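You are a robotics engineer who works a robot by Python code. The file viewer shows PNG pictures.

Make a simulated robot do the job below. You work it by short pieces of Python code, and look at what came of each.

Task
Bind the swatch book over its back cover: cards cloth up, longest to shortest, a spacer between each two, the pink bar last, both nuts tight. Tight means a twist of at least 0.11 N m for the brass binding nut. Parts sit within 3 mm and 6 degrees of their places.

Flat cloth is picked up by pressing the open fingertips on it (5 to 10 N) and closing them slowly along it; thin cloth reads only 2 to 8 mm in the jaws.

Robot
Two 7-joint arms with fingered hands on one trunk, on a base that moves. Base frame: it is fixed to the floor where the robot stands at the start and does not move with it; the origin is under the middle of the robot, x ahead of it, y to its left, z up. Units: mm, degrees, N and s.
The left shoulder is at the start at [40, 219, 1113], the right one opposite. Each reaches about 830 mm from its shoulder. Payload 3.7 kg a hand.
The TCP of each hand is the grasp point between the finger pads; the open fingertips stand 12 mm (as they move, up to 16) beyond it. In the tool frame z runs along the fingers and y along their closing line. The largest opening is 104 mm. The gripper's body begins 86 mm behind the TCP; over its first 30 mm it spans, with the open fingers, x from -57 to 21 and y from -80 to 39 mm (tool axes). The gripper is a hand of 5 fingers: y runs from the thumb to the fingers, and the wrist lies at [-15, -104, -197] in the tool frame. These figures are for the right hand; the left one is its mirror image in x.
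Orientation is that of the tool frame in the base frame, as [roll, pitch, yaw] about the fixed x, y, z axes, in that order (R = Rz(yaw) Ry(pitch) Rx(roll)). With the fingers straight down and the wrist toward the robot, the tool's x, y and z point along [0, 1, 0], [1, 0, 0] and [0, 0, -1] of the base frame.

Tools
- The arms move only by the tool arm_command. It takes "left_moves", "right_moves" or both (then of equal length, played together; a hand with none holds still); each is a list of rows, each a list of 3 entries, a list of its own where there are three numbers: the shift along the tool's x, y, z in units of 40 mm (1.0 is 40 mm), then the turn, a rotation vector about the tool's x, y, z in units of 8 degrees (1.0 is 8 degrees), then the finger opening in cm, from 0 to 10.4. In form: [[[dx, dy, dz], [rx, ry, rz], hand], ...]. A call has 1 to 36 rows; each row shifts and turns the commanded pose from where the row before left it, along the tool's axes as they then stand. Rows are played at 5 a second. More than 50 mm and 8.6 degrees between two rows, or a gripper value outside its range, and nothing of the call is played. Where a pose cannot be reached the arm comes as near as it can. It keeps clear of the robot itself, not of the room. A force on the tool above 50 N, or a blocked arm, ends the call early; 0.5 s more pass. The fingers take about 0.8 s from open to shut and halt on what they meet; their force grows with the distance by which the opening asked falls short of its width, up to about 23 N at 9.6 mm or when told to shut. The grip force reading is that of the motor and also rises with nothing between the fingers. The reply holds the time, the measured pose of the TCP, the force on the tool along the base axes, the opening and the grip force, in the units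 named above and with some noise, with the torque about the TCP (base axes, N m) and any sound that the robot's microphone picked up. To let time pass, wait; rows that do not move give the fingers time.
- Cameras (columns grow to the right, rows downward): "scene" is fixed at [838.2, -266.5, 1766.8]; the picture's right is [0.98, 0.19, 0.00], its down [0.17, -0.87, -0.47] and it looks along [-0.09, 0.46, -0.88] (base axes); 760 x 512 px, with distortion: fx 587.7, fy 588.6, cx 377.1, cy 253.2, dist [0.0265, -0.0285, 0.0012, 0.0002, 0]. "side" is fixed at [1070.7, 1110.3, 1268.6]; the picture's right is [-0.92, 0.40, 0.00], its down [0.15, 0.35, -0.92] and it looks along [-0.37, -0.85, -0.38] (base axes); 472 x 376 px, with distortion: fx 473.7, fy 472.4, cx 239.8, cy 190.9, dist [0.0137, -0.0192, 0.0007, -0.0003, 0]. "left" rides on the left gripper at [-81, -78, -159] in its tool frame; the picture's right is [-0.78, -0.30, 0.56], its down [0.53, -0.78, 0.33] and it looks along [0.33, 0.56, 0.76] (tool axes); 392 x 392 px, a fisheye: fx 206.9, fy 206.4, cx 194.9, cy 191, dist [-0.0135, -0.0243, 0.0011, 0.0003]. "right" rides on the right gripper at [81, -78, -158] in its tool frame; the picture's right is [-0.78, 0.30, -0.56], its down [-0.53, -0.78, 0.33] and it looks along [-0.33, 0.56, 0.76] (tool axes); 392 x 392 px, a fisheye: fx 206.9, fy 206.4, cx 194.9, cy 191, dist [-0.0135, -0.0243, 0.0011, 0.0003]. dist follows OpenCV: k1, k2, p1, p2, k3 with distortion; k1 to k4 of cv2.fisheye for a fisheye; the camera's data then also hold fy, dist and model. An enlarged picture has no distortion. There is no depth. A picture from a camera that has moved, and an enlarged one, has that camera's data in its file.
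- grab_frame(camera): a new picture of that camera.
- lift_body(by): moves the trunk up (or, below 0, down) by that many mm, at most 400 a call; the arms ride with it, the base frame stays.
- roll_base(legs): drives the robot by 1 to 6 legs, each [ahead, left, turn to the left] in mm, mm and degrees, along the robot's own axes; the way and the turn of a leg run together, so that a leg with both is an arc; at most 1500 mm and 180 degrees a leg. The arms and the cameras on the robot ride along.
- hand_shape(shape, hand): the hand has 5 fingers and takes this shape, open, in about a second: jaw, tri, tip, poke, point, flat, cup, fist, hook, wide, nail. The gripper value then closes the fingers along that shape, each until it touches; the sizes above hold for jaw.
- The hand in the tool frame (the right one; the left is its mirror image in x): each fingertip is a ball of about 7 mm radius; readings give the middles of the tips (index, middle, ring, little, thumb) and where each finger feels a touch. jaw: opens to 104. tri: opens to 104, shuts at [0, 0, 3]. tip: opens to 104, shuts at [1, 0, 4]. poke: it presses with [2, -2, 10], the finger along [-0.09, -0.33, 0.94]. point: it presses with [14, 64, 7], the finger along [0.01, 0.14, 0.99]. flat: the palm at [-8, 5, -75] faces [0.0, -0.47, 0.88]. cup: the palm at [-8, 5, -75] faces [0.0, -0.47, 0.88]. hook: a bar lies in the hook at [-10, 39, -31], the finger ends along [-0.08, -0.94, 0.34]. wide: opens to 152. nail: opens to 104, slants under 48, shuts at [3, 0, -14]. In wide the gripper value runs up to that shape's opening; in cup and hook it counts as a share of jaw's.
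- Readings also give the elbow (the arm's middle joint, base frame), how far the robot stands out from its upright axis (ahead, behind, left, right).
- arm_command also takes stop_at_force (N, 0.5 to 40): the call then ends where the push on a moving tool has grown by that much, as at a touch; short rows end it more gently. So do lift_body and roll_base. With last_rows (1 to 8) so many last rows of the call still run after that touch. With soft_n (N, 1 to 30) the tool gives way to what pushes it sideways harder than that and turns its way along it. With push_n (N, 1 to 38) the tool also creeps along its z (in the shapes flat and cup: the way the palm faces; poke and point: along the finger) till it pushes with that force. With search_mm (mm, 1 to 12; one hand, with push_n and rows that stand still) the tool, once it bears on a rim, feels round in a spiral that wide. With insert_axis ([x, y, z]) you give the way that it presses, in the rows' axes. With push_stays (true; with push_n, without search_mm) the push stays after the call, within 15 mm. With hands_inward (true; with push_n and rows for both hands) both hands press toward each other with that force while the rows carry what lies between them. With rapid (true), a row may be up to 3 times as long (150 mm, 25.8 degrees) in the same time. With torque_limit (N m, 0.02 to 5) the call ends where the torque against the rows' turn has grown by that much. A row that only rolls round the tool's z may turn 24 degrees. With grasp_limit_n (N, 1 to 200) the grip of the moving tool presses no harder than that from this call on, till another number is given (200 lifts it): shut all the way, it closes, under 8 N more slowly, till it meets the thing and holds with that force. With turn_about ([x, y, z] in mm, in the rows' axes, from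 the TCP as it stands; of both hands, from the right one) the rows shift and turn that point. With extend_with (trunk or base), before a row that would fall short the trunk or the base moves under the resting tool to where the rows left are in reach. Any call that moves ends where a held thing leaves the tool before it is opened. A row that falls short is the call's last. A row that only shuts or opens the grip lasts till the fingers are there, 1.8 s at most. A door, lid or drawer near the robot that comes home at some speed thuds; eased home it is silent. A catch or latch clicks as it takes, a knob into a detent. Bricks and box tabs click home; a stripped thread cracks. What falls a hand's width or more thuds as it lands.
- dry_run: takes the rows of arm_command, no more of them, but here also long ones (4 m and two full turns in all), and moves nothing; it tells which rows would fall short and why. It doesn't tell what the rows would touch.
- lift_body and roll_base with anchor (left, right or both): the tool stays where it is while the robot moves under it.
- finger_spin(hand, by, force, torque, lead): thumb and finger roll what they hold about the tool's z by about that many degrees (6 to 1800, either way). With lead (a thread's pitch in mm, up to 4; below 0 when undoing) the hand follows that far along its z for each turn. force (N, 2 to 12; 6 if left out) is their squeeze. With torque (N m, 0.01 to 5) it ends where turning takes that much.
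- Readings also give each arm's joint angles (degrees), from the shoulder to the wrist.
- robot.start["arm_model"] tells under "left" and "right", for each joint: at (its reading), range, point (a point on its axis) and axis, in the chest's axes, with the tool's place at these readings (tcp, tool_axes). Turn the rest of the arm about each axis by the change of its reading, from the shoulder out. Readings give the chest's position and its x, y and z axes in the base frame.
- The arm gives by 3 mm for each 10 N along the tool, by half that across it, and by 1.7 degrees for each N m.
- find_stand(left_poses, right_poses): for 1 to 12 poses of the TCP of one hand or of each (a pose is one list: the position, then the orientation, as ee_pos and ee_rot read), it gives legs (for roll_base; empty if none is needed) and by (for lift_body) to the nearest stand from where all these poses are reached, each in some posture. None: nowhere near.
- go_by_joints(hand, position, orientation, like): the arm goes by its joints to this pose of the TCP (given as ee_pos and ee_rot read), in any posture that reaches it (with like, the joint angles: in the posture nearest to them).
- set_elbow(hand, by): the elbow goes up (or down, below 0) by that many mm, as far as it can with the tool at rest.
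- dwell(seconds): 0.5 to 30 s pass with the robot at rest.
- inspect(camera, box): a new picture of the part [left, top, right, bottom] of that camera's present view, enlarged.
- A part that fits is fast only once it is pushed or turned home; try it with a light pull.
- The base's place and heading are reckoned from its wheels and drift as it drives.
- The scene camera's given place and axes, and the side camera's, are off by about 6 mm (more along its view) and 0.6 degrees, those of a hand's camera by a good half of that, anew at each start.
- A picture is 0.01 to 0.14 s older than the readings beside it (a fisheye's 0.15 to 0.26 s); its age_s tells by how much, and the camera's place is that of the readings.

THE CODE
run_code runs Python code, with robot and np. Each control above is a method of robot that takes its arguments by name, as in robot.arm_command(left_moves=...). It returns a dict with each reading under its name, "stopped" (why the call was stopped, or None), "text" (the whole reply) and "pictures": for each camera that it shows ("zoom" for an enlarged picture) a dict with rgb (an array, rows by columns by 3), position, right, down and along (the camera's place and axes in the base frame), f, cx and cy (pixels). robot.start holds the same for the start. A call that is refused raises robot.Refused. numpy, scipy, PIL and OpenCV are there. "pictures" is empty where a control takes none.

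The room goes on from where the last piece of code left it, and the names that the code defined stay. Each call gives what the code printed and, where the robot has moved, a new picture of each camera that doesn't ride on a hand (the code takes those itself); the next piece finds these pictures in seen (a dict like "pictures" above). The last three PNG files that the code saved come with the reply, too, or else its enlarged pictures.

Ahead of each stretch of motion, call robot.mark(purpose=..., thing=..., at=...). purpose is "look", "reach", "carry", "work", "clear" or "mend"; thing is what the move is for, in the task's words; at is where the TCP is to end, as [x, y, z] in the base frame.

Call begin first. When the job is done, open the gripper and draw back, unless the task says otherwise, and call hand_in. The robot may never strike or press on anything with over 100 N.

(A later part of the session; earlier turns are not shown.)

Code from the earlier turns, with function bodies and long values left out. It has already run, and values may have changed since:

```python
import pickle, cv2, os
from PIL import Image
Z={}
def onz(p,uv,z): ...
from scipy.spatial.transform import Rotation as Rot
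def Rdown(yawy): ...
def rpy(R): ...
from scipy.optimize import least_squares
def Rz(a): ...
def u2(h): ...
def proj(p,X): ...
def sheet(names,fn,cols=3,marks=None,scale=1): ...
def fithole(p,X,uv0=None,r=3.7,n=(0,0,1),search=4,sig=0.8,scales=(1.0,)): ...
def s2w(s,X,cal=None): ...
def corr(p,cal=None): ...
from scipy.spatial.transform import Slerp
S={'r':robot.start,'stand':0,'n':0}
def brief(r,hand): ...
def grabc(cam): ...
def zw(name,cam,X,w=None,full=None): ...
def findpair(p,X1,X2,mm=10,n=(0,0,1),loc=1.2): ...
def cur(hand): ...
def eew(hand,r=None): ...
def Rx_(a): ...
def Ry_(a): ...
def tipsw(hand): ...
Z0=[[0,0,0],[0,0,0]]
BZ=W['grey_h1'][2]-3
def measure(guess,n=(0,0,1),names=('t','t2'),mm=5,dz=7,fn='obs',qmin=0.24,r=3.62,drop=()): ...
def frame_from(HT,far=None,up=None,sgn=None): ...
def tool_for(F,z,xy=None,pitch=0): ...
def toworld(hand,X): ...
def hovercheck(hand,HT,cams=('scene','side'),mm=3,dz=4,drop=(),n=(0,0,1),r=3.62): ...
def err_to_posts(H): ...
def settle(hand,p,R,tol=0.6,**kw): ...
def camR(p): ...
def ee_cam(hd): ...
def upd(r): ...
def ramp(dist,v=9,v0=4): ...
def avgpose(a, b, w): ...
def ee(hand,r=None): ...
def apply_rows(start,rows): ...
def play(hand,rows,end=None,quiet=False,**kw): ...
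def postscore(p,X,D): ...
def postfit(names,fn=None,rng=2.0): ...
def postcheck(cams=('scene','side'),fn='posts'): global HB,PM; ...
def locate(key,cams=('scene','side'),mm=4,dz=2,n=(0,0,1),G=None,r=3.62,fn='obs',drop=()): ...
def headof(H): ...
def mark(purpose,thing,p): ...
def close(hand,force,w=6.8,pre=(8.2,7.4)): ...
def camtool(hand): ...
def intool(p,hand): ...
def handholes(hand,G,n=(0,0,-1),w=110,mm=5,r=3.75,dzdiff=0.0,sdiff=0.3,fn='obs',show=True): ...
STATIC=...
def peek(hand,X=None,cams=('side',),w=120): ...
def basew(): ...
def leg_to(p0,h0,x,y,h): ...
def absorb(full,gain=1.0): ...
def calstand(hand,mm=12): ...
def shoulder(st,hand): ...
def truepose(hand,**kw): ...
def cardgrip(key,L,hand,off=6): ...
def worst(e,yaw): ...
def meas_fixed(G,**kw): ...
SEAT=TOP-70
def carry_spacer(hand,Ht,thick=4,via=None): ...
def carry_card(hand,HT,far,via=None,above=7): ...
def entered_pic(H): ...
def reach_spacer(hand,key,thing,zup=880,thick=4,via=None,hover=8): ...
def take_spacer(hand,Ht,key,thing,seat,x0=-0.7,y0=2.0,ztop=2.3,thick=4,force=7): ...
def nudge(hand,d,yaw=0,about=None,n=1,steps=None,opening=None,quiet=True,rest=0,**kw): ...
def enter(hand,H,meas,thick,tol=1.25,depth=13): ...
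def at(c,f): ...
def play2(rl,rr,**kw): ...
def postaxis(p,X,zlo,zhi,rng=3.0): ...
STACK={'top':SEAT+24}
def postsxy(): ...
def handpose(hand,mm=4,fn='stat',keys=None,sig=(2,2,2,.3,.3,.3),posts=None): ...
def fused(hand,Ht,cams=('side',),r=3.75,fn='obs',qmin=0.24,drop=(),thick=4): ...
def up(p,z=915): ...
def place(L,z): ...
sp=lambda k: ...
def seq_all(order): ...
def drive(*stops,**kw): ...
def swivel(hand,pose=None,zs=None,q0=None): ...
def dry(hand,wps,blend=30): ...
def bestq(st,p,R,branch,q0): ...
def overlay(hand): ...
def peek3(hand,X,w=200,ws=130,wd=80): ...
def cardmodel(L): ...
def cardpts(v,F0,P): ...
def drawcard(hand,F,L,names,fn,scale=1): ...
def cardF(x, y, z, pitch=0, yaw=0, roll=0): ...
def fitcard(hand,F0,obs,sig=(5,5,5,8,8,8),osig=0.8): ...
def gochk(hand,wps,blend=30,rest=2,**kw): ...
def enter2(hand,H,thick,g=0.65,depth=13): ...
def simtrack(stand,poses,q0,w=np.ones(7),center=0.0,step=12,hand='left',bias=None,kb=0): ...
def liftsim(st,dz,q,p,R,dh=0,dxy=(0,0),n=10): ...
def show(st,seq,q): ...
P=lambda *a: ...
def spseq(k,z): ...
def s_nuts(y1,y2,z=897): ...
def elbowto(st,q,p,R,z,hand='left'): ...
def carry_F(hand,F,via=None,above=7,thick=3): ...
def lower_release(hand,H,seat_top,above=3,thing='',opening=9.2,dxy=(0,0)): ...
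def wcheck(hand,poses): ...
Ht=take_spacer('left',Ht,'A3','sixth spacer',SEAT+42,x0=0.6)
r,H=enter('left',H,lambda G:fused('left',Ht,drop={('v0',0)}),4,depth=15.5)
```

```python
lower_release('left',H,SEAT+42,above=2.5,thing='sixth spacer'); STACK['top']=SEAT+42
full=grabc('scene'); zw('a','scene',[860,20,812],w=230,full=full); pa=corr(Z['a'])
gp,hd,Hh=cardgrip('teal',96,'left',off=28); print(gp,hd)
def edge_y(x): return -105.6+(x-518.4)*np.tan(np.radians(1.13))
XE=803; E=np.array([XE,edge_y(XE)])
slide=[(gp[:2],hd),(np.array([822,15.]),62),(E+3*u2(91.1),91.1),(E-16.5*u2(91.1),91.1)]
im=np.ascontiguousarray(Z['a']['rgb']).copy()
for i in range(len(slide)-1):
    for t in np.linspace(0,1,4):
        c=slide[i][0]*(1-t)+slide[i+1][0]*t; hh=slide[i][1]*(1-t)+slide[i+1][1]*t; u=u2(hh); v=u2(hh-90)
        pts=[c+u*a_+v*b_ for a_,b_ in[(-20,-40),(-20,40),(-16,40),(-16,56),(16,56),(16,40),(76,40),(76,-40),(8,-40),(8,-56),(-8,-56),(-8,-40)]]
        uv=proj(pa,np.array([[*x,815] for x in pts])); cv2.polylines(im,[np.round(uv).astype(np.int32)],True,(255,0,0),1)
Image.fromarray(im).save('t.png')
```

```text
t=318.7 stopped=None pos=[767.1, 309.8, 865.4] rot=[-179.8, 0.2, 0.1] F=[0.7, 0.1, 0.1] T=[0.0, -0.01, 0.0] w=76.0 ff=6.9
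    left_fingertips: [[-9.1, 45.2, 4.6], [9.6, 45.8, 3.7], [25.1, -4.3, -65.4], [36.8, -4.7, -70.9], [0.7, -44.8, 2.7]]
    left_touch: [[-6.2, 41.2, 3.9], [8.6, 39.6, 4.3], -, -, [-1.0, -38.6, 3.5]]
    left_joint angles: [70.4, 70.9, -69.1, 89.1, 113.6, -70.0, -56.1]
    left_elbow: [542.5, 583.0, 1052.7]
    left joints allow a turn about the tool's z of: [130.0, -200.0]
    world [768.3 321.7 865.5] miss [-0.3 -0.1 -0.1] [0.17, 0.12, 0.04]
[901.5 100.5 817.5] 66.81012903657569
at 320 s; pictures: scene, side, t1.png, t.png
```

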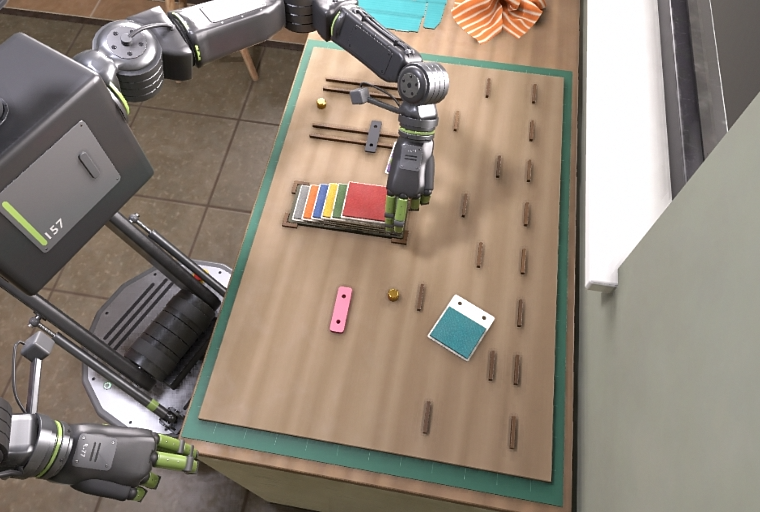

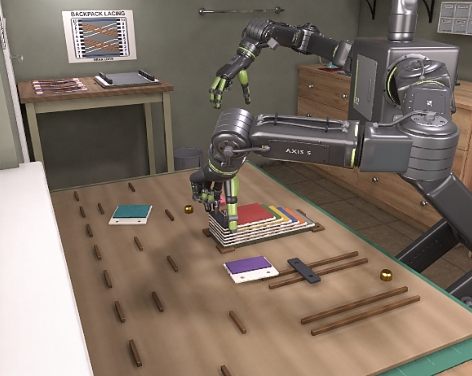

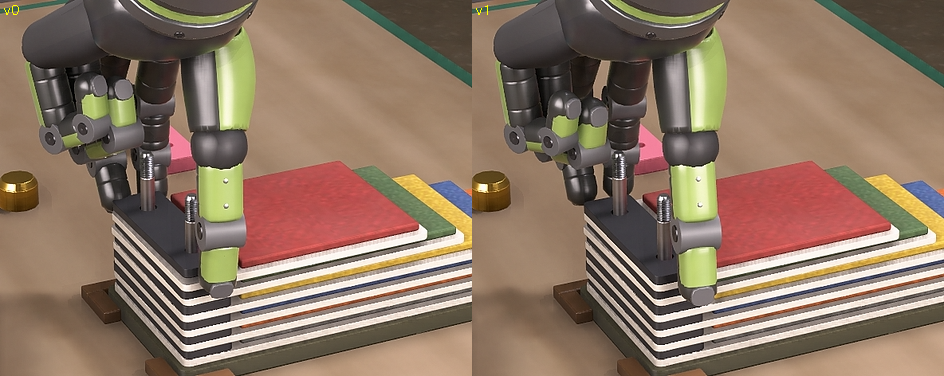

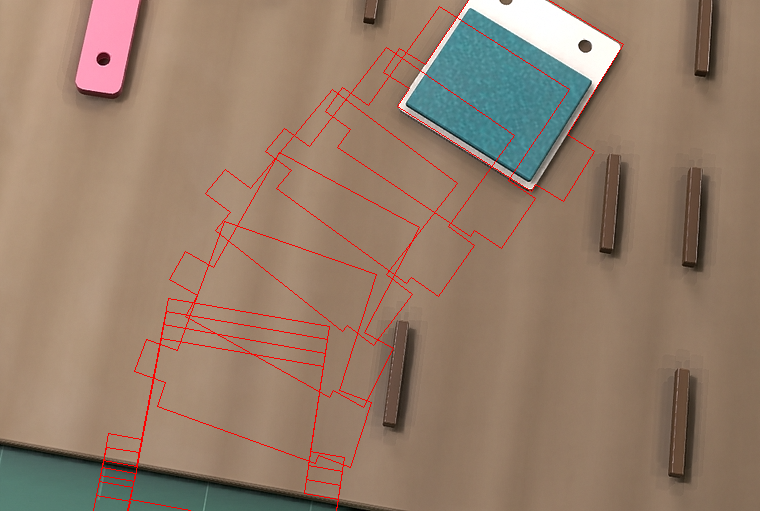

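```python
print([onz(pa,np.array(uv,float),820).round(1).tolist() for uv in[(608,156),(601,247),(397,322),(384,421),(370,18)]])
XE=790; E=np.array([XE,edge_y(XE)])
slide=[(gp[:2],hd),(np.array([803,22.]),64),(E+3*u2(91.1),91.1),(E-16.5*u2(91.1),91.1)]
Rg=Rdown(hd-90)@Rx_(-0.4); aim=np.r_[gp[:2],826]-Rg[:,1]*1.0
mark('reach','teal card',aim); g,Rn=eew('left')
Rm=Slerp([0,1],Rot.from_matrix([Rn,Rg]))(0.05).as_matrix()
gochk('left',[(g+[3,0,42],Rn,9.2,18),(P(800,285,912),Rm,9.2,25),(aim+[-12,20,35],Rg,9.2,30),(aim+[0,0,1],Rg,9.2,10)],blend=25)
p,R,full=truepose('left',keys=['teal','pink'],mm=4); print('true',p,rpy(R),'aim',aim); print(np.array(S['r']['left_fingertips'])@R.T+p)
peek3('left',aim,w=170)
```

```text
[[965.8, 90.0, 820.0], [967.1, 42.5, 820.0], [873.6, -13.3, 820.0], [874.6, -60.9, 820.0], [835.7, 141.7, 820.0]]
wrist dist 466..531 ik err 0.0 margin 40 elbow z min 1038 q end [ 79.  30. -82.  67.  57. -58.  41.]
t=325.5 stopped=None pos=[899.0, 87.3, 827.4] rot=[179.6, 0.1, 66.4] F=[0.0, 0.4, 0.1] T=[0.01, 0.02, 0.02] w=92.4 ff=0.0
    left_mean force: [0.05, 0.0, 0.07]
    left_fingertips: [[-8.4, 52.4, 3.7], [7.8, 53.2, 4.1], [25.1, -6.5, -55.7], [36.5, -8.8, -61.4], [-0.3, -54.0, 2.7]]
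    left_joint angles: [78.3, 30.8, -81.3, 68.2, 55.9, -58.7, 41.6]
    left_elbow: [634.1, 381.7, 1039.0]
    left joints allow a turn about the tool's z of: [60.0, -80.0]
    world [901.1 100.1 827. ] miss [ 0.5 -0.9  0. ] [0.01, 0.06, -0.02]
hand pose fix [0.0, 0.0, 0.0, 0.0, 0.0, 0.0] n 0 0 [] rms None
true [900.8  99.7 826.7] [179.7  -0.1  66.7] aim [900.6 100.9 826. ]
[[945.6  71.2 823.2]
 [952.8  85.8 822.9]
 [904.5 125.4 882.4]
 [906.8 136.8 888.1]
 [851.1 120.8 823.7]]
at 325 s; pictures: scene, side, t1.png, t.png
```

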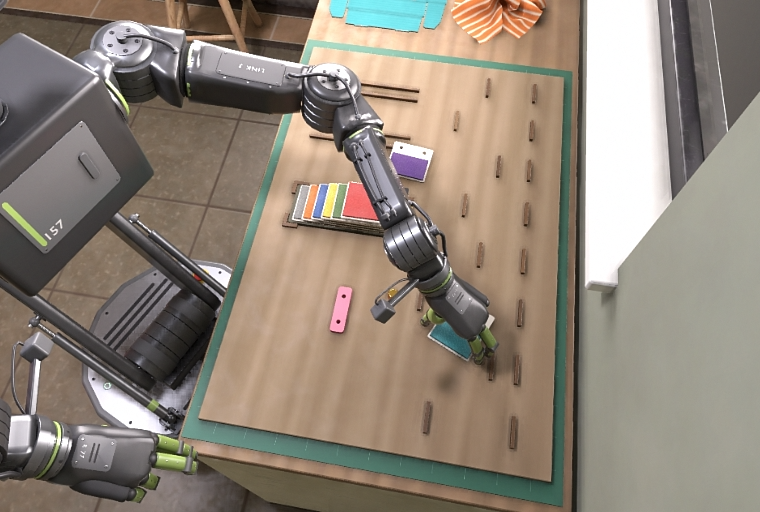

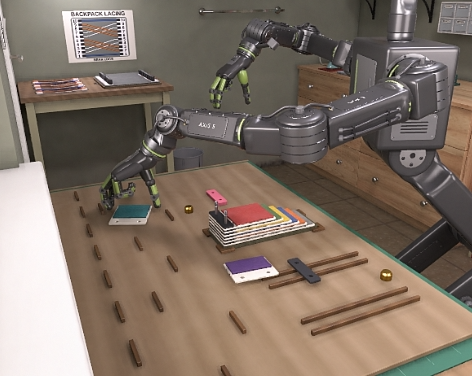

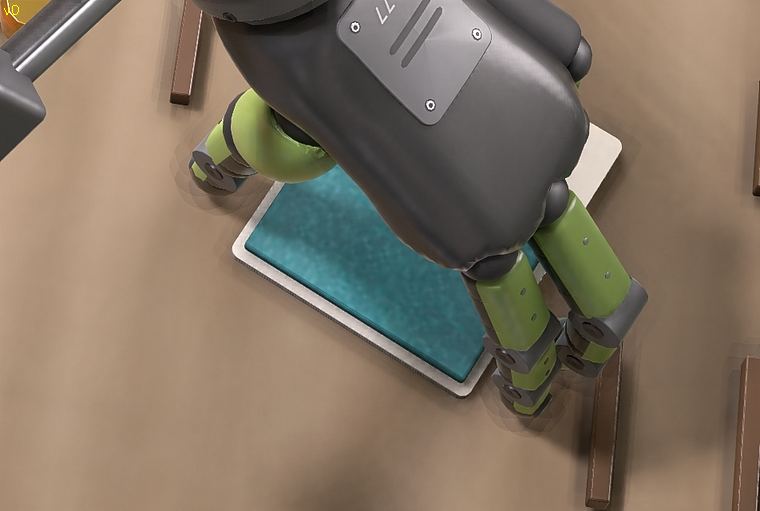

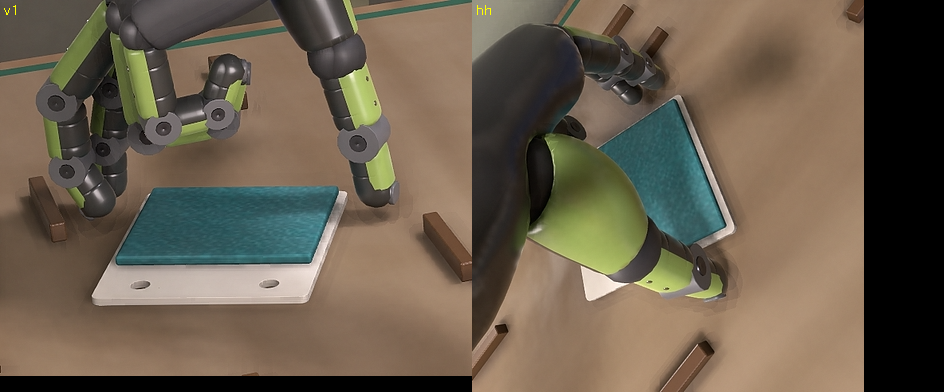

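```python
r=play('left',[Z0+[9.2]]*2+[Z0+[7.6]]+[Z0+[6.6]]*3,push_n=3,grasp_limit_n=5)
print(tipsw('left')); peek3('left',aim,w=170)
```

```text
t=328.1 stopped=None pos=[898.0, 87.5, 824.7] rot=[179.5, 0.1, 66.4] F=[0.1, 0.9, 3.0] T=[0.0, -0.02, -0.02] w=68.6 ff=5.5
    left_mean force: [-0.08, 0.24, 1.29]
    left_fingertips: [[-9.3, 41.8, 4.2], [9.3, 41.1, 4.5], [24.9, -7.7, -62.4], [35.5, -7.3, -67.9], [-0.3, -43.4, 2.4]]
    left_touch: [[-9.4, 36.3, 5.8], [9.0, 37.7, 7.0], -, -, [0.6, -37.9, 5.8]]
    left_joint angles: [77.9, 30.7, -81.3, 68.0, 55.5, -58.2, 41.8]
    left_elbow: [636.0, 384.6, 1037.4]
    left joints allow a turn about the tool's z of: [60.0, -80.0]
    world [900.2  99.8 823.5] miss [-0.5 -1.  -3.5] [-0.06, -0.07, 0.03]
[[935.   74.8 819.7]
 [941.7  92.1 819.3]
 [902.4 125.9 885.8]
 [906.9 135.5 891.3]
 [860.2 116.6 820.7]]
at 328 s; pictures: scene, side, t1.png, t.png
```

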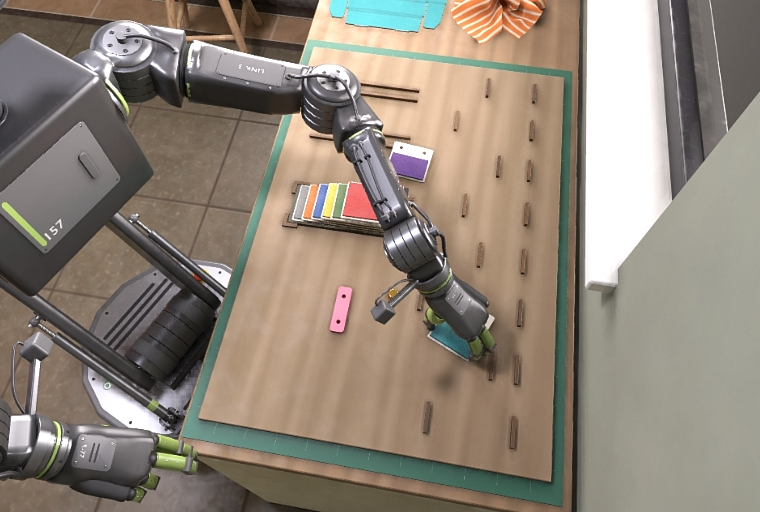

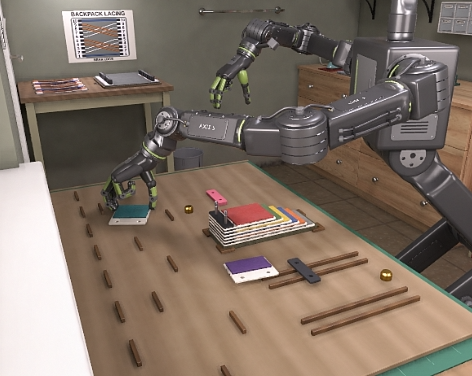

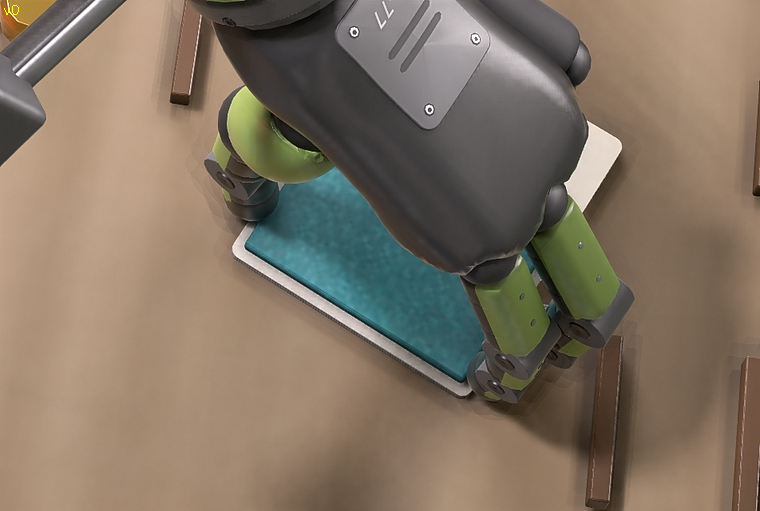

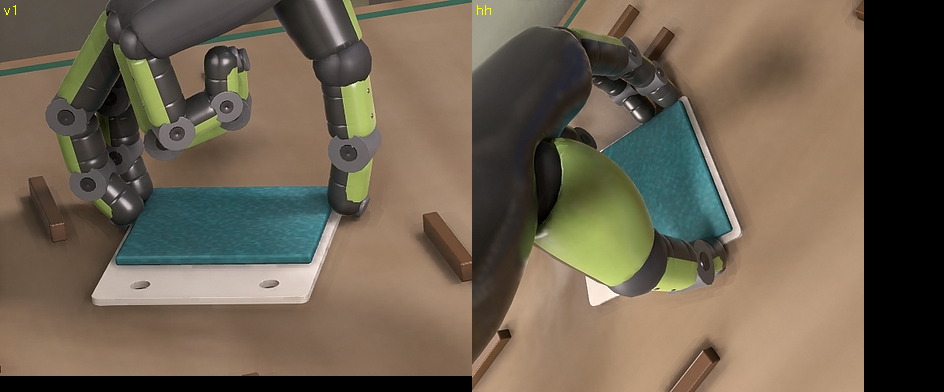

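```python
mark('carry','teal card',[*slide[-1][0],824]); STATIC.pop('teal')
g,Rn=eew('left'); off=Rn.T@(g-np.r_[gp[:2],g[2]]); z=g[2]
def Rsl(hh): return Rz(hh-hd)@Rn
wps=[(np.r_[c,z]+Rsl(hh)@off,Rsl(hh),None,18) for c,hh in slide[1:3]]
gochk('left',wps,blend=45,rest=1,push_n=2)
print(tipsw('left')); peek3('left',eew('left')[0]+[0,20,-8],w=200,ws=150)
```

```text
wrist dist 491..574 ik err 0.0 margin 16 elbow z min 1027 q end [ 79.  -7. -84.  48.  40. -80.  80.]
t=332.1 stopped=None pos=[785.2, -109.2, 825.3] rot=[179.6, 0.1, 90.5] F=[-1.0, -0.5, 2.4] T=[0.0, 0.06, 0.0] w=70.1 ff=5.3
    left_fingertips: [[-7.8, 42.6, 4.4], [9.3, 40.5, 4.0], [25.1, -5.0, -63.1], [37.1, -6.0, -68.6], [0.2, -41.9, 3.1]]
    left_touch: [[-8.2, 37.0, 7.4], [8.1, 37.2, 7.1], -, -, [0.2, -37.4, 5.2]]
    left_joint angles: [78.1, -6.5, -80.9, 48.8, 37.6, -81.8, 79.3]
    left_elbow: [590.3, 188.6, 1030.2]
    left joints allow a turn about the tool's z of: [90.0, -20.0]
    world [788.4 -98.4 825.2] miss [-0.6  0.1  1.7] [0.01, 0.15, -0.14]
[[ 831.2 -105.4  821. ]
 [ 828.8  -88.4  821.4]
 [ 782.6  -73.3  888.2]
 [ 781.4  -61.4  893.7]
 [ 746.5  -98.9  821.8]]
at 333 s; pictures: scene, side, t1.png, t.png
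```

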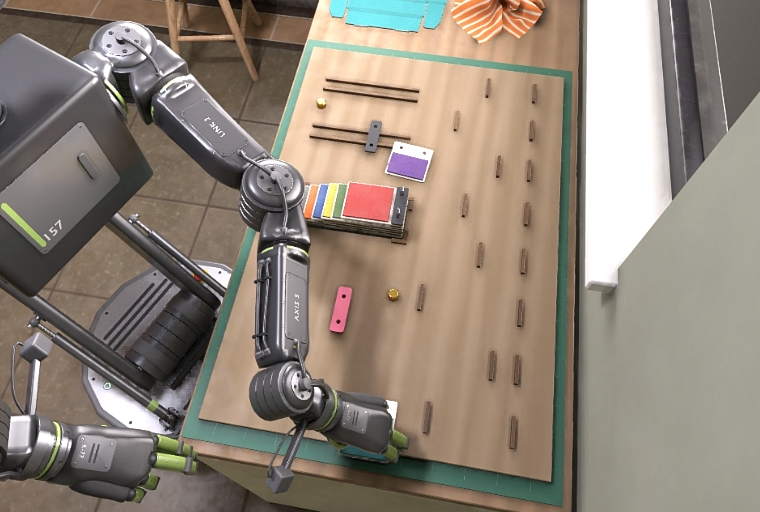

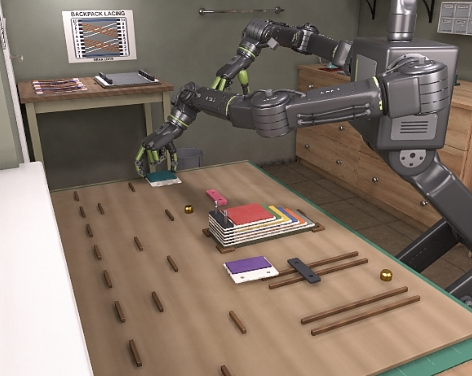

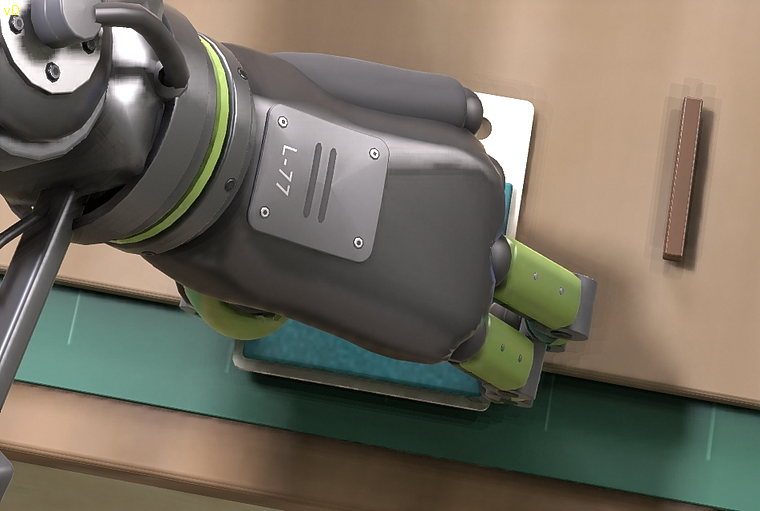

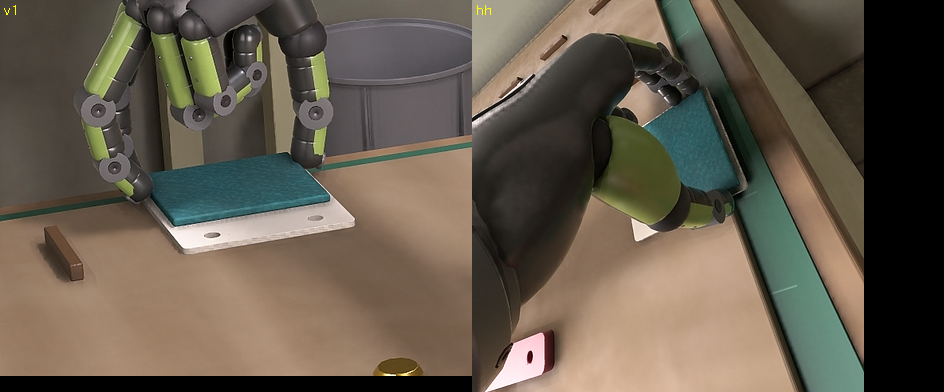

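```python
pa=corr(Z['v0']); c1=onz(pa,P(534,100.5),815); c2=onz(pa,P(490.5,408),815); c3=onz(pa,P(231.5,363),815); print(c1,c2,c3)
for uv in[(60,279),(150,297),(600,374),(740,402)]: X=onz(pa,P(*uv),BZ); print('edge',X,edge_y(X[0]))
hs=corr(Z['v1']); 
Ha=[fithole(hs,onz(hs,P(*uv),815),search=3) for uv in[(211.5,235),(316,218)]]; Hs=np.array([onz(hs,x[0],815) for x in Ha]); print(Hs,np.linalg.norm(Hs[0]-Hs[1]))
u=(c1-c2)[:2]; print('len',np.linalg.norm(u),'heading',np.degrees(np.arctan2(u[1],u[0]))); u/=np.linalg.norm(u)
cc=(c2+c3)[:2]/2+48*u; print('centre',cc,'inside',cc[1]-edge_y(cc[0]),'tcp',eew('left')[0],cur('left'))
```

```text
[826.7 -21.2 815. ] [ 829.9 -115.7  815. ] [ 749.7 -117.8  815. ]
edge [ 691.6 -103.   812.1] -102.18403512990945
edge [ 720.3 -102.9  812.1] -101.61708173989135
edge [861.  -99.1 812.1] -98.84160052553531
edge [904.3 -99.1 812.1] -97.98822816128421
[[811.4 -33.1 815. ]
 [763.4 -34.3 815. ]] 47.98499019702901
len 94.51342624565136 heading 91.96184697784543
centre [788.2 -68.7] inside 31.534535533275104 tcp [788.4 -98.4 825.2] (array([ 784.4, -110.5,  825.2]), array([[-0.,  1.,  0.],
       [ 1.,  0., -0.],
       [-0.,  0., -1.]]))
at 333 s; pictures: none, as the robot has not moved
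```

```python
g,Rn=eew('left'); p0=s2w(S['stand'],cur('left')[0])
gochk('left',[(g+[0.3,-19.2,0.4],Rn,None,7)],rest=1,quiet=False)
play('left',[Z0+[8.2],Z0+[9.1]],quiet=True)
zw('v0','scene',eew('left')[0]+[0,20,-8],w=150); zw('v1','side',[788,-60,815]); sheet(['v0','v1'],'t',cols=2)
hs=corr(Z['v1']); Gs=Hs+[0.3,-19.2,0]; f=findpair(hs,Gs[0],Gs[1],5); Hs2=np.array([onz(hs,x[0],815) for x in f]); print(Hs2,[round(x[2],2) for x in f],tipsw('left'))
```

```text
wrist dist 576..588 ik err 0.0 margin 11 elbow z min 1029 q end [ 79. -12. -81.  39.  38. -79.  77.]
t=334.2 stopped=None pos=[785.4, -129.2, 825.3] rot=[179.6, 0.1, 90.5] F=[0.1, -0.2, 1.3] T=[-0.03, 0.02, 0.02] w=60.4 ff=1.2
    left_fingertips: [[-8.0, 36.5, 3.8], [9.9, 38.5, 4.0], [25.0, -6.2, -59.7], [36.7, -6.8, -66.7], [-0.9, -36.9, 3.0]]
    left_touch: [-, [10.5, 34.0, 8.8], -, -, [2.8, -37.7, 10.7]]
    left_joint angles: [79.3, -11.8, -82.6, 39.9, 39.5, -78.3, 77.9]
    left_elbow: [573.1, 161.4, 1039.2]
    left joints allow a turn about the tool's z of: [90.0, -10.0]
    world [ 789.  -117.8  824.7] miss [ 0.3 -0.2 -0.9] [-0.02, -0.02, -0.02]
[[810.6 -69.5 815. ]
 [762.6 -69.4 815. ]] [np.float64(0.1), np.float64(0.12)] [[ 840.9 -126.1  820.3]
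 [ 841.3 -107.5  820.3]
 [ 781.   -93.2  878.5]
 [ 779.8  -81.7  886. ]
 [ 732.9 -119.   820.7]]
at 337 s; pictures: scene, side, t.png
```

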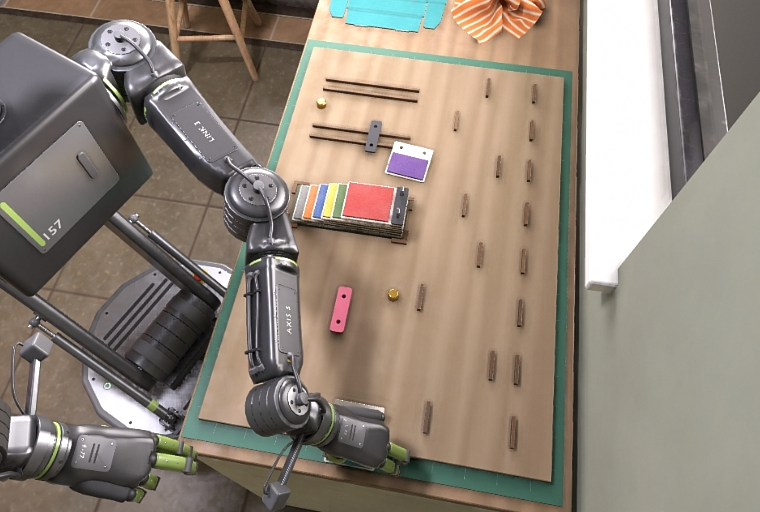

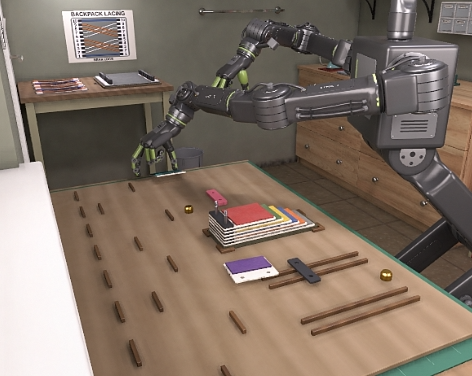

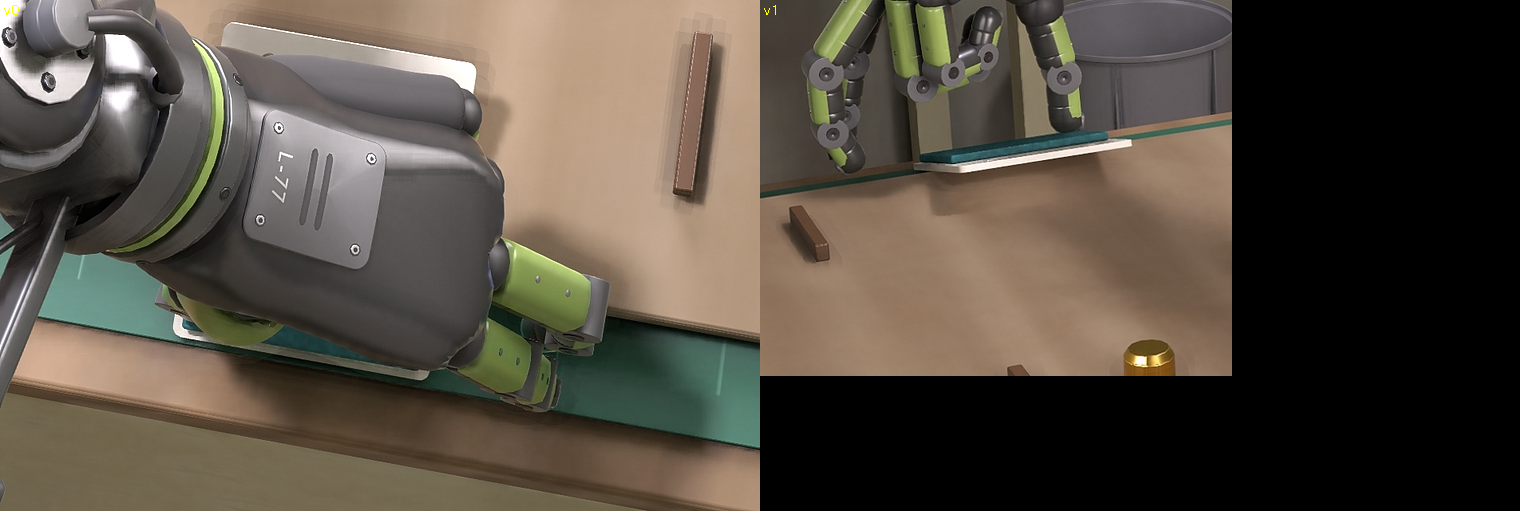

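```python
brief(S['r'],'left')
zw('hh','left',[770,-110,812],w=170); zw('v1','side',[775,-90,820],w=60); zw('v0','scene',[780,-100,815],w=127)
sheet(['hh'],'t1',scale=2); sheet(['v0','v1'],'t',cols=2)
zw('rr','right',[760,-110,815],w=70); sheet(['rr'],'t2',scale=2)
```

```text
t=336.0 stopped=None pos=[785.1, -129.2, 824.8] rot=[179.6, 0.1, 90.5] F=[0.0, -0.5, -0.4] T=[-0.01, 0.01, 0.01] w=94.0 ff=0.1
    left_mean force: [0.6, -0.17, 0.92]
    left_fingertips: [[-9.2, 52.0, 4.2], [9.4, 52.7, 4.2], [24.7, -7.0, -54.4], [36.2, -8.0, -61.9], [-0.3, -55.9, 3.2]]
    left_touch: [-, -, -, -, [3.2, -56.1, 10.1]]
    left_joint angles: [79.2, -11.8, -82.6, 40.0, 39.5, -78.3, 78.0]
    left_elbow: [573.0, 164.2, 1040.1]
    left joints allow a turn about the tool's z of: [90.0, -10.0]
at 337 s; pictures: t1.png, t.png, t2.png
```

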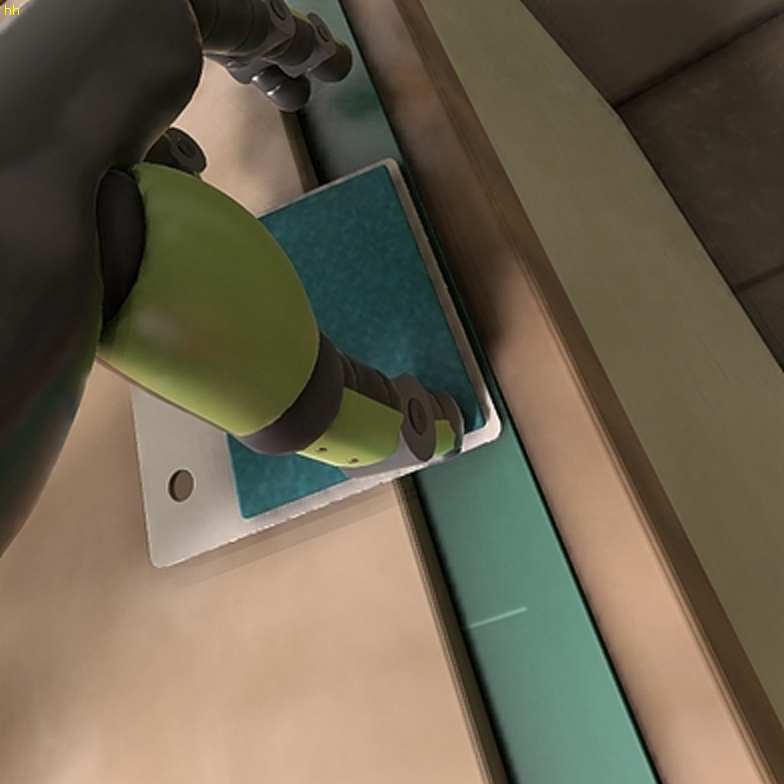

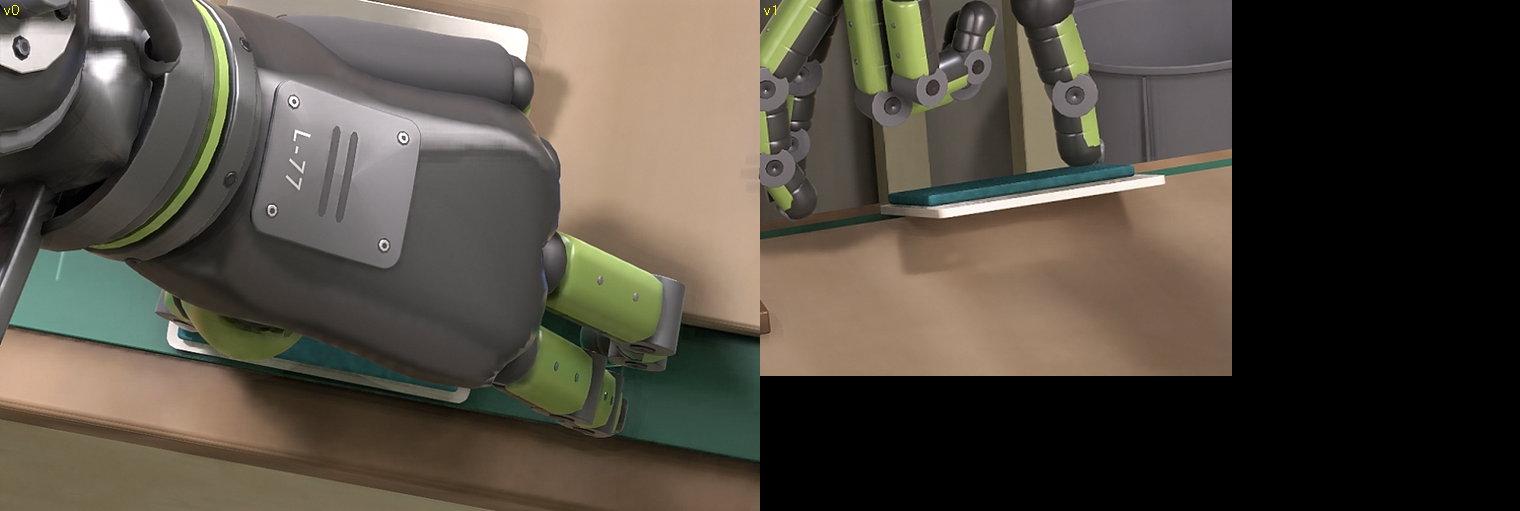

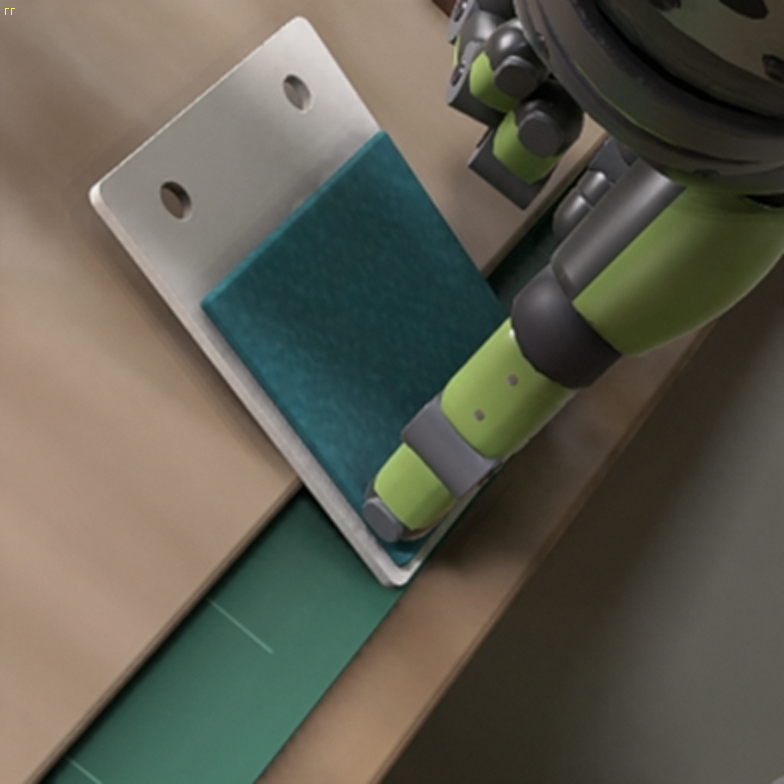

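```python
def fitworld(F0,obs,sig=(20,20,20,20,20,20)):
    def res(v): return np.r_[np.concatenate([(np.reshape(proj(corr(Z[n]),cardpts(v,F0,P_)),(-1,2))[0]-uv)/s for n,P_,uv,s in obs]),v/np.array(sig)]
    s=least_squares(res,np.zeros(6)); v=s.x
    F=(cardpts(v,F0,[0,0,0])[0],F0[1]@Rot.from_rotvec(v[3:6],degrees=True).as_matrix()); print('res',np.round(s.fun[:-6],1).tolist()); print('origin',F[0],'rpy',rpy(F[1])); return F
x0=-83.5
obs=[('v0',[x0,40,0],(166,348),1),('v0',[x0,-40,0],(468.5,399.5),1),('v0',[12.5,-40,0],(530,30.5),1),
     ('hh',[x0,-40,0],(196.5,78),2),('hh',[x0,40,0],(251.5,217),2),('hh',[12.5,40,0],(77,285.5),2),('hh',[0,24,0],(90,243),1.5),
     ('rr',[12.5,40,0],(44,96),3),('rr',[12.5,-40,0],(151,6.5),3),('rr',[0,24,0],(87.5,100),3),('rr',[0,-24,0],(148.5,46.5),3),
     ('v1',[12.5,-40,0],(181,210),1.5),('v1',[12.5,40,0],(406,176),1.5)]
Fw=fitworld((P(770,-53,828),Rz(91)@Ry_(-14)),obs)
for nm,P_ in[('free end',[x0,0,-3]),('COM',[-35.5-4.6,0,-1])]: X=cardpts(np.zeros(6),Fw,P_)[0]; print(nm,X,'inside',X[1]-edge_y(X[0])+0.6)
print(cardpts(np.zeros(6),Fw,[[x0+20,40,0],[x0+20,-40,0]]),tipsw('left'))
```

```text
res [0.4, -2.5, -0.0, 2.8, -0.6, -4.0, 1.5, -0.5, 1.6, -0.7, -0.8, -0.9, 1.9, -2.2, 1.9, 0.6, 0.9, 1.2, 1.9, 2.5, 1.6, 2.5, -0.7, 0.4, 1.0, -1.0]
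origin [768.8 -51.3 831.2] rpy [  0.3 -19.4  90.8]
free end [ 769.8 -129.1  800.7] inside -27.865036589603783
COM [769.2 -88.8 817. ] inside 12.41705663364437
[[ 729.6 -111.8  810.3]
 [ 809.5 -110.6  810. ]] [[ 840.9 -126.1  820.3]
 [ 841.3 -107.5  820.3]
 [ 781.   -93.2  878.5]
 [ 779.8  -81.7  886. ]
 [ 732.9 -119.   820.7]]
at 337 s; pictures: none, as the robot has not moved
```

```python
mark('mend','teal card',[769,-117,833])
g,Rn=eew('left')
gochk('left',[(g+[0,0,9],Rn,9.4,3),(P(769.5,-116.5,835),Rdown(1.0)@Rx_(-0.4),9.4,8)],blend=2,rest=2)
zw('v1','side',[770,-70,815],w=70); zw('v0','scene',[775,-100,815],w=127); zw('hh','left',[770,-100,812],w=170); zw('rr','right',[765,-90,815],w=70)
sheet(['v0','v1'],'t',cols=2); sheet(['hh','rr'],'t1',scale=2)
```

```text
wrist dist 575..588 ik err 0.0 margin 11 elbow z min 1039 q end [ 79. -10. -83.  47.  39. -83.  81.]
t=338.6 stopped=None pos=[766.3, -127.4, 835.4] rot=[179.6, 0.0, 90.5] F=[-0.6, 0.0, -0.3] T=[0.01, 0.0, 0.01] w=95.0 ff=0.0
    left_mean force: [0.08, 0.14, -0.07]
    left_fingertips: [[-8.9, 54.3, 4.2], [9.5, 54.2, 3.8], [24.7, -7.0, -54.4], [36.2, -8.0, -61.9], [0.3, -54.7, 2.4]]
    left_joint angles: [80.1, -9.1, -84.1, 48.4, 40.7, -82.6, 82.1]
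    left_elbow: [583.5, 174.3, 1041.1]
    left joints allow a turn about the tool's z of: [100.0, -20.0]
    world [ 770.9 -115.9  835.1] miss [1.4 0.5 0.1] [0.06, -0.01, 0.0]
at 339 s; pictures: scene, side, t.png, t1.png
```

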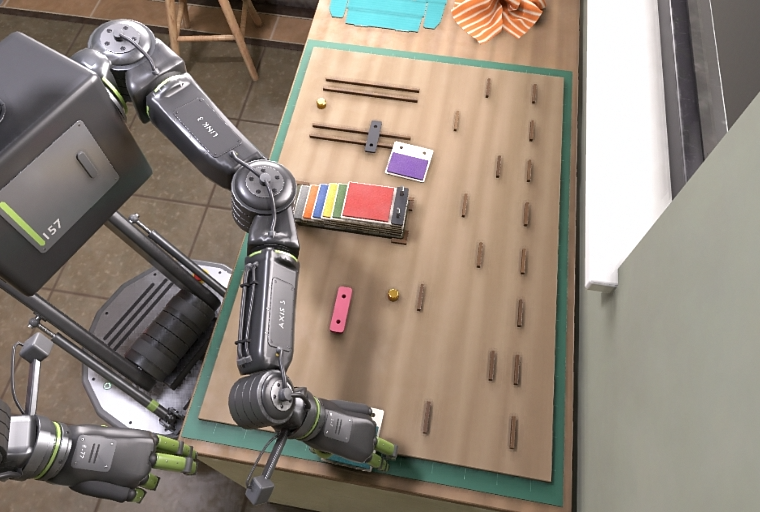

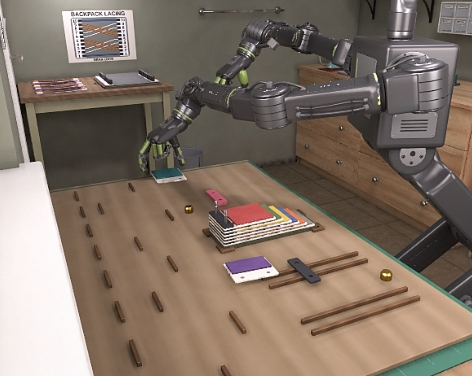

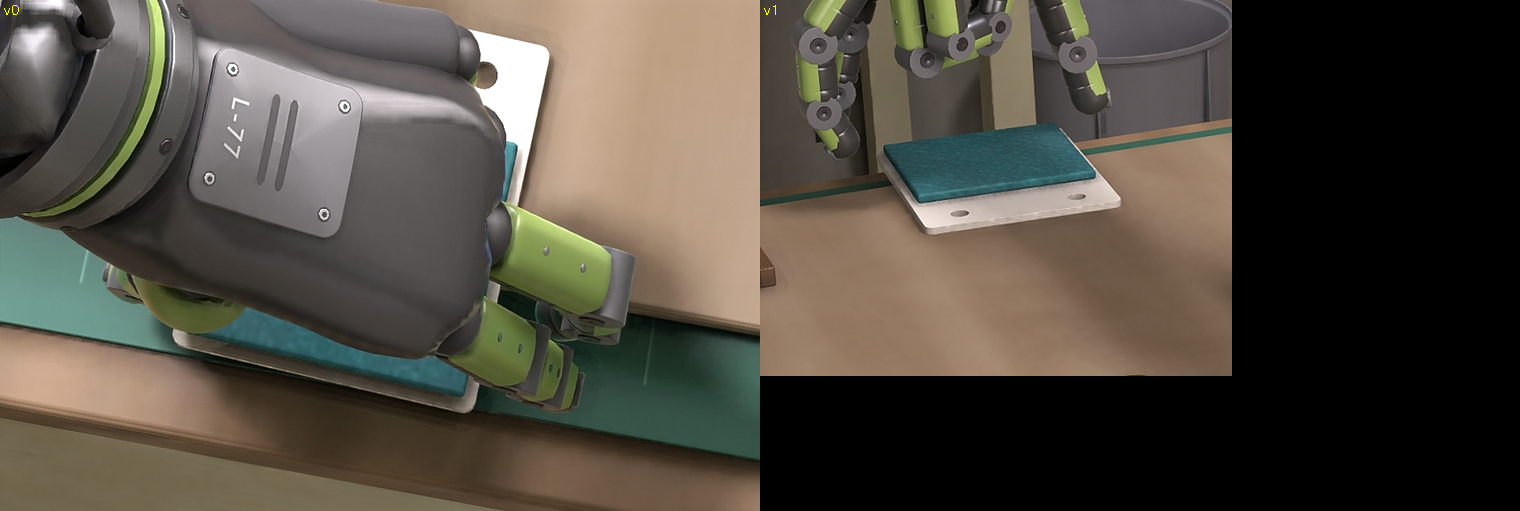

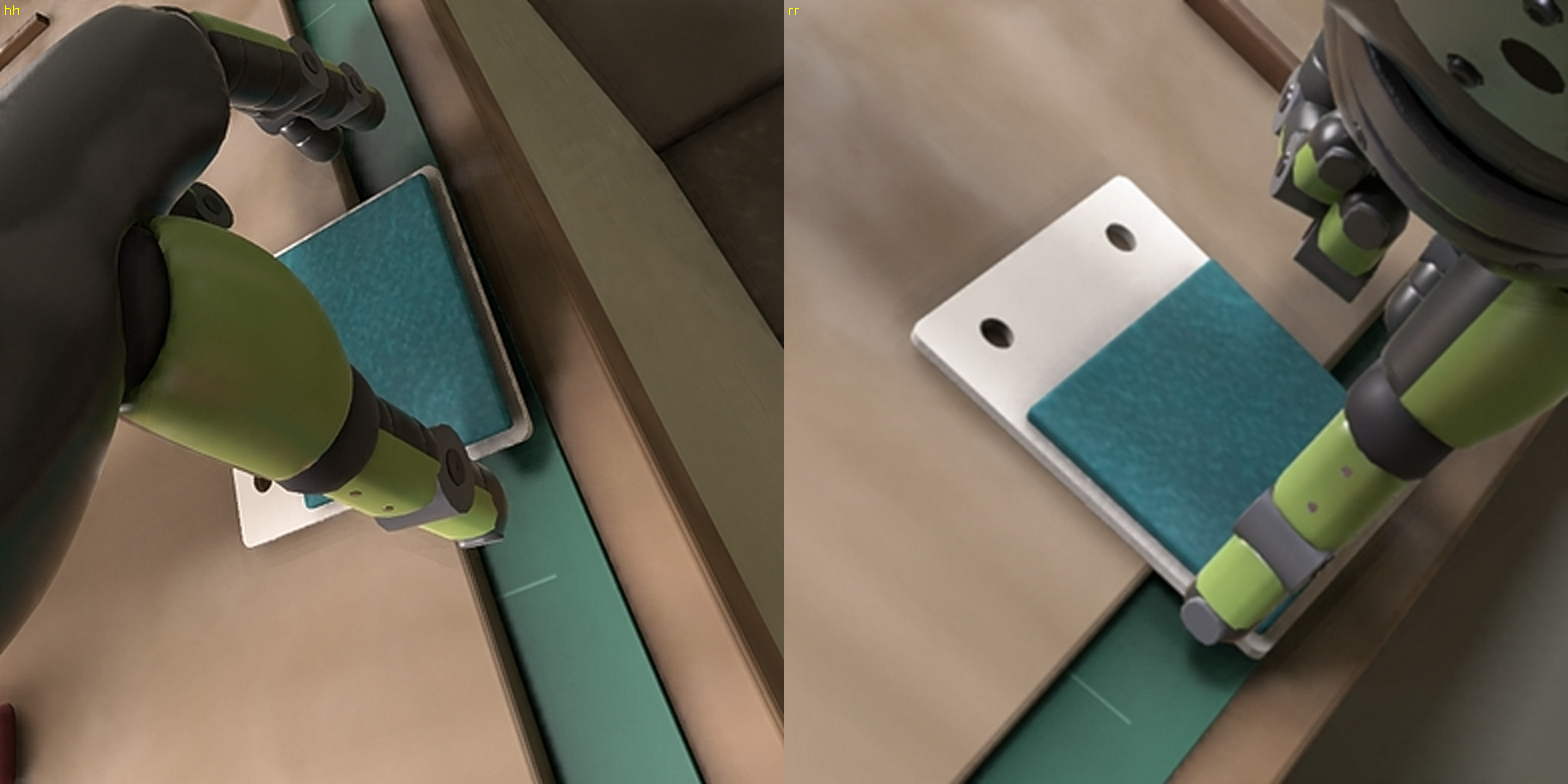

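```python
pa=corr(Z['v0']); cs=[onz(pa,P(*uv),815) for uv in[(171,343),(474,409.5),(551,46)]]; print(np.round(cs,1))
ph=corr(Z['hh']); ch=[onz(ph,P(*uv),815) for uv in[(268,218),(216.5,80.5),(122.5,276)]]; print(np.round(ch,1))
for uv in[(229,275),(262,380),(170,85)]: X=onz(ph,P(*uv),BZ); print('edge by hand cam',X,edge_y(X[0]))
for uv in[(40,218),(680,310)]: X=onz(pa,P(*uv),BZ); print('edge by scene',X,edge_y(X[0]))
hs=corr(Z['v1']); Ha=[fithole(hs,onz(hs,P(*uv),815),search=3) for uv in[(199.5,213.5),(316.5,196.5)]]; Hs=np.array([onz(hs,x[0],815) for x in Ha]); print(Hs,headof(Hs))
print(eew('left')[0],s2w(S['stand'],cur('left')[0]))
```

```text
[[ 726.  -131.9  815. ]
 [ 805.8 -133.   815. ]
 [ 808.2  -38.7  815. ]]
[[ 726.4 -131.3  815. ]
 [ 807.  -132.8  815. ]
 [ 729.   -35.3  815. ]]
edge by hand cam [ 710.4 -100.3  812.1] -101.81209336484774
edge by hand cam [ 669.7 -100.6  812.1] -102.61583328593153
edge by hand cam [824.9 -99.9 812.1] -99.55371211555568
edge by scene [ 684.5 -107.5  812.1] -102.32359046405044
edge by scene [853.5 -98.5 812.1] -98.99119762189127
[[791.8 -49.6 815. ]
 [743.8 -48.2 815. ]] 88.31674516951182
[ 770.9 -115.9  835.1] [ 769.8 -116.4  835. ]
at 339 s; pictures: none, as the robot has not moved
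```

```python
Rg=Rdown(-1.4)@Rx_(-0.4); aim=P(766.0,-116.3,817.8)
mark('reach','teal card',aim)
r=gochk('left',[(aim+[0,0,9],Rg,9.2,6),(aim,Rg,9.0,4)],blend=3,rest=1,stop_at_force=3)
if not r['stopped']:
    close('left',10,pre=(8.2,7.4)); print(tipsw('left'))
zw('v1','side',[770,-70,815],w=70); zw('hh','left',[770,-100,812],w=170); zw('rr','right',[765,-90,815],w=70)
sheet(['v1','hh','rr'],'t')
```

```text
wrist dist 570..572 ik err 0.0 margin 14 elbow z min 1033 q end [ 78.  -8. -85.  49.  40. -80.  81.]
t=340.1 stopped=None pos=[762.3, -127.5, 819.0] rot=[179.6, -0.3, 88.2] F=[0.7, 0.1, -0.4] T=[0.03, 0.03, -0.02] w=90.1 ff=0.0
    left_fingertips: [[-8.0, 52.7, 4.1], [8.5, 51.8, 3.8], [25.0, -6.9, -56.2], [37.0, -7.3, -61.1], [-0.2, -53.0, 3.8]]
    left_joint angles: [78.3, -8.6, -84.8, 49.3, 39.7, -80.6, 81.4]
    left_elbow: [582.5, 174.0, 1032.9]
    left joints allow a turn about the tool's z of: [100.0, -20.0]
    world [ 766.4 -115.7  818.5] miss [0.4 0.6 0.7] [0.31, 0.04, 0.11]
t=342.0 stopped=None pos=[762.3, -127.4, 819.1] rot=[179.6, -0.3, 88.2] F=[-0.3, -0.6, -0.1] T=[0.04, -0.02, 0.04] w=77.9 ff=10.4
    left_mean force: [0.06, 0.12, 0.27]
    left_fingertips: [[-8.6, 46.0, 5.4], [9.1, 45.7, 3.7], [24.8, -5.7, -64.2], [36.2, -7.8, -69.2], [-0.2, -43.9, 3.7]]
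    left_touch: [[-9.0, 40.6, 3.5], [8.7, 40.9, 4.2], -, -, [0.0, -38.4, 3.0]]
    left_joint angles: [78.3, -8.6, -84.8, 49.3, 39.7, -80.6, 81.4]
    left_elbow: [582.5, 174.0, 1032.9]
    left joints allow a turn about the tool's z of: [100.0, -20.0]
    world [ 766.5 -115.6  818.6] miss [0.4 0.6 0.6] [0.25, 0.03, 0.09]
[[ 812.3 -125.2  813.4]
 [ 812.4 -107.5  815.2]
 [ 760.9  -91.   882.9]
 [ 759.1  -79.6  887.9]
 [ 722.6 -114.8  814.6]]
at 343 s; pictures: scene, side, t.png
```

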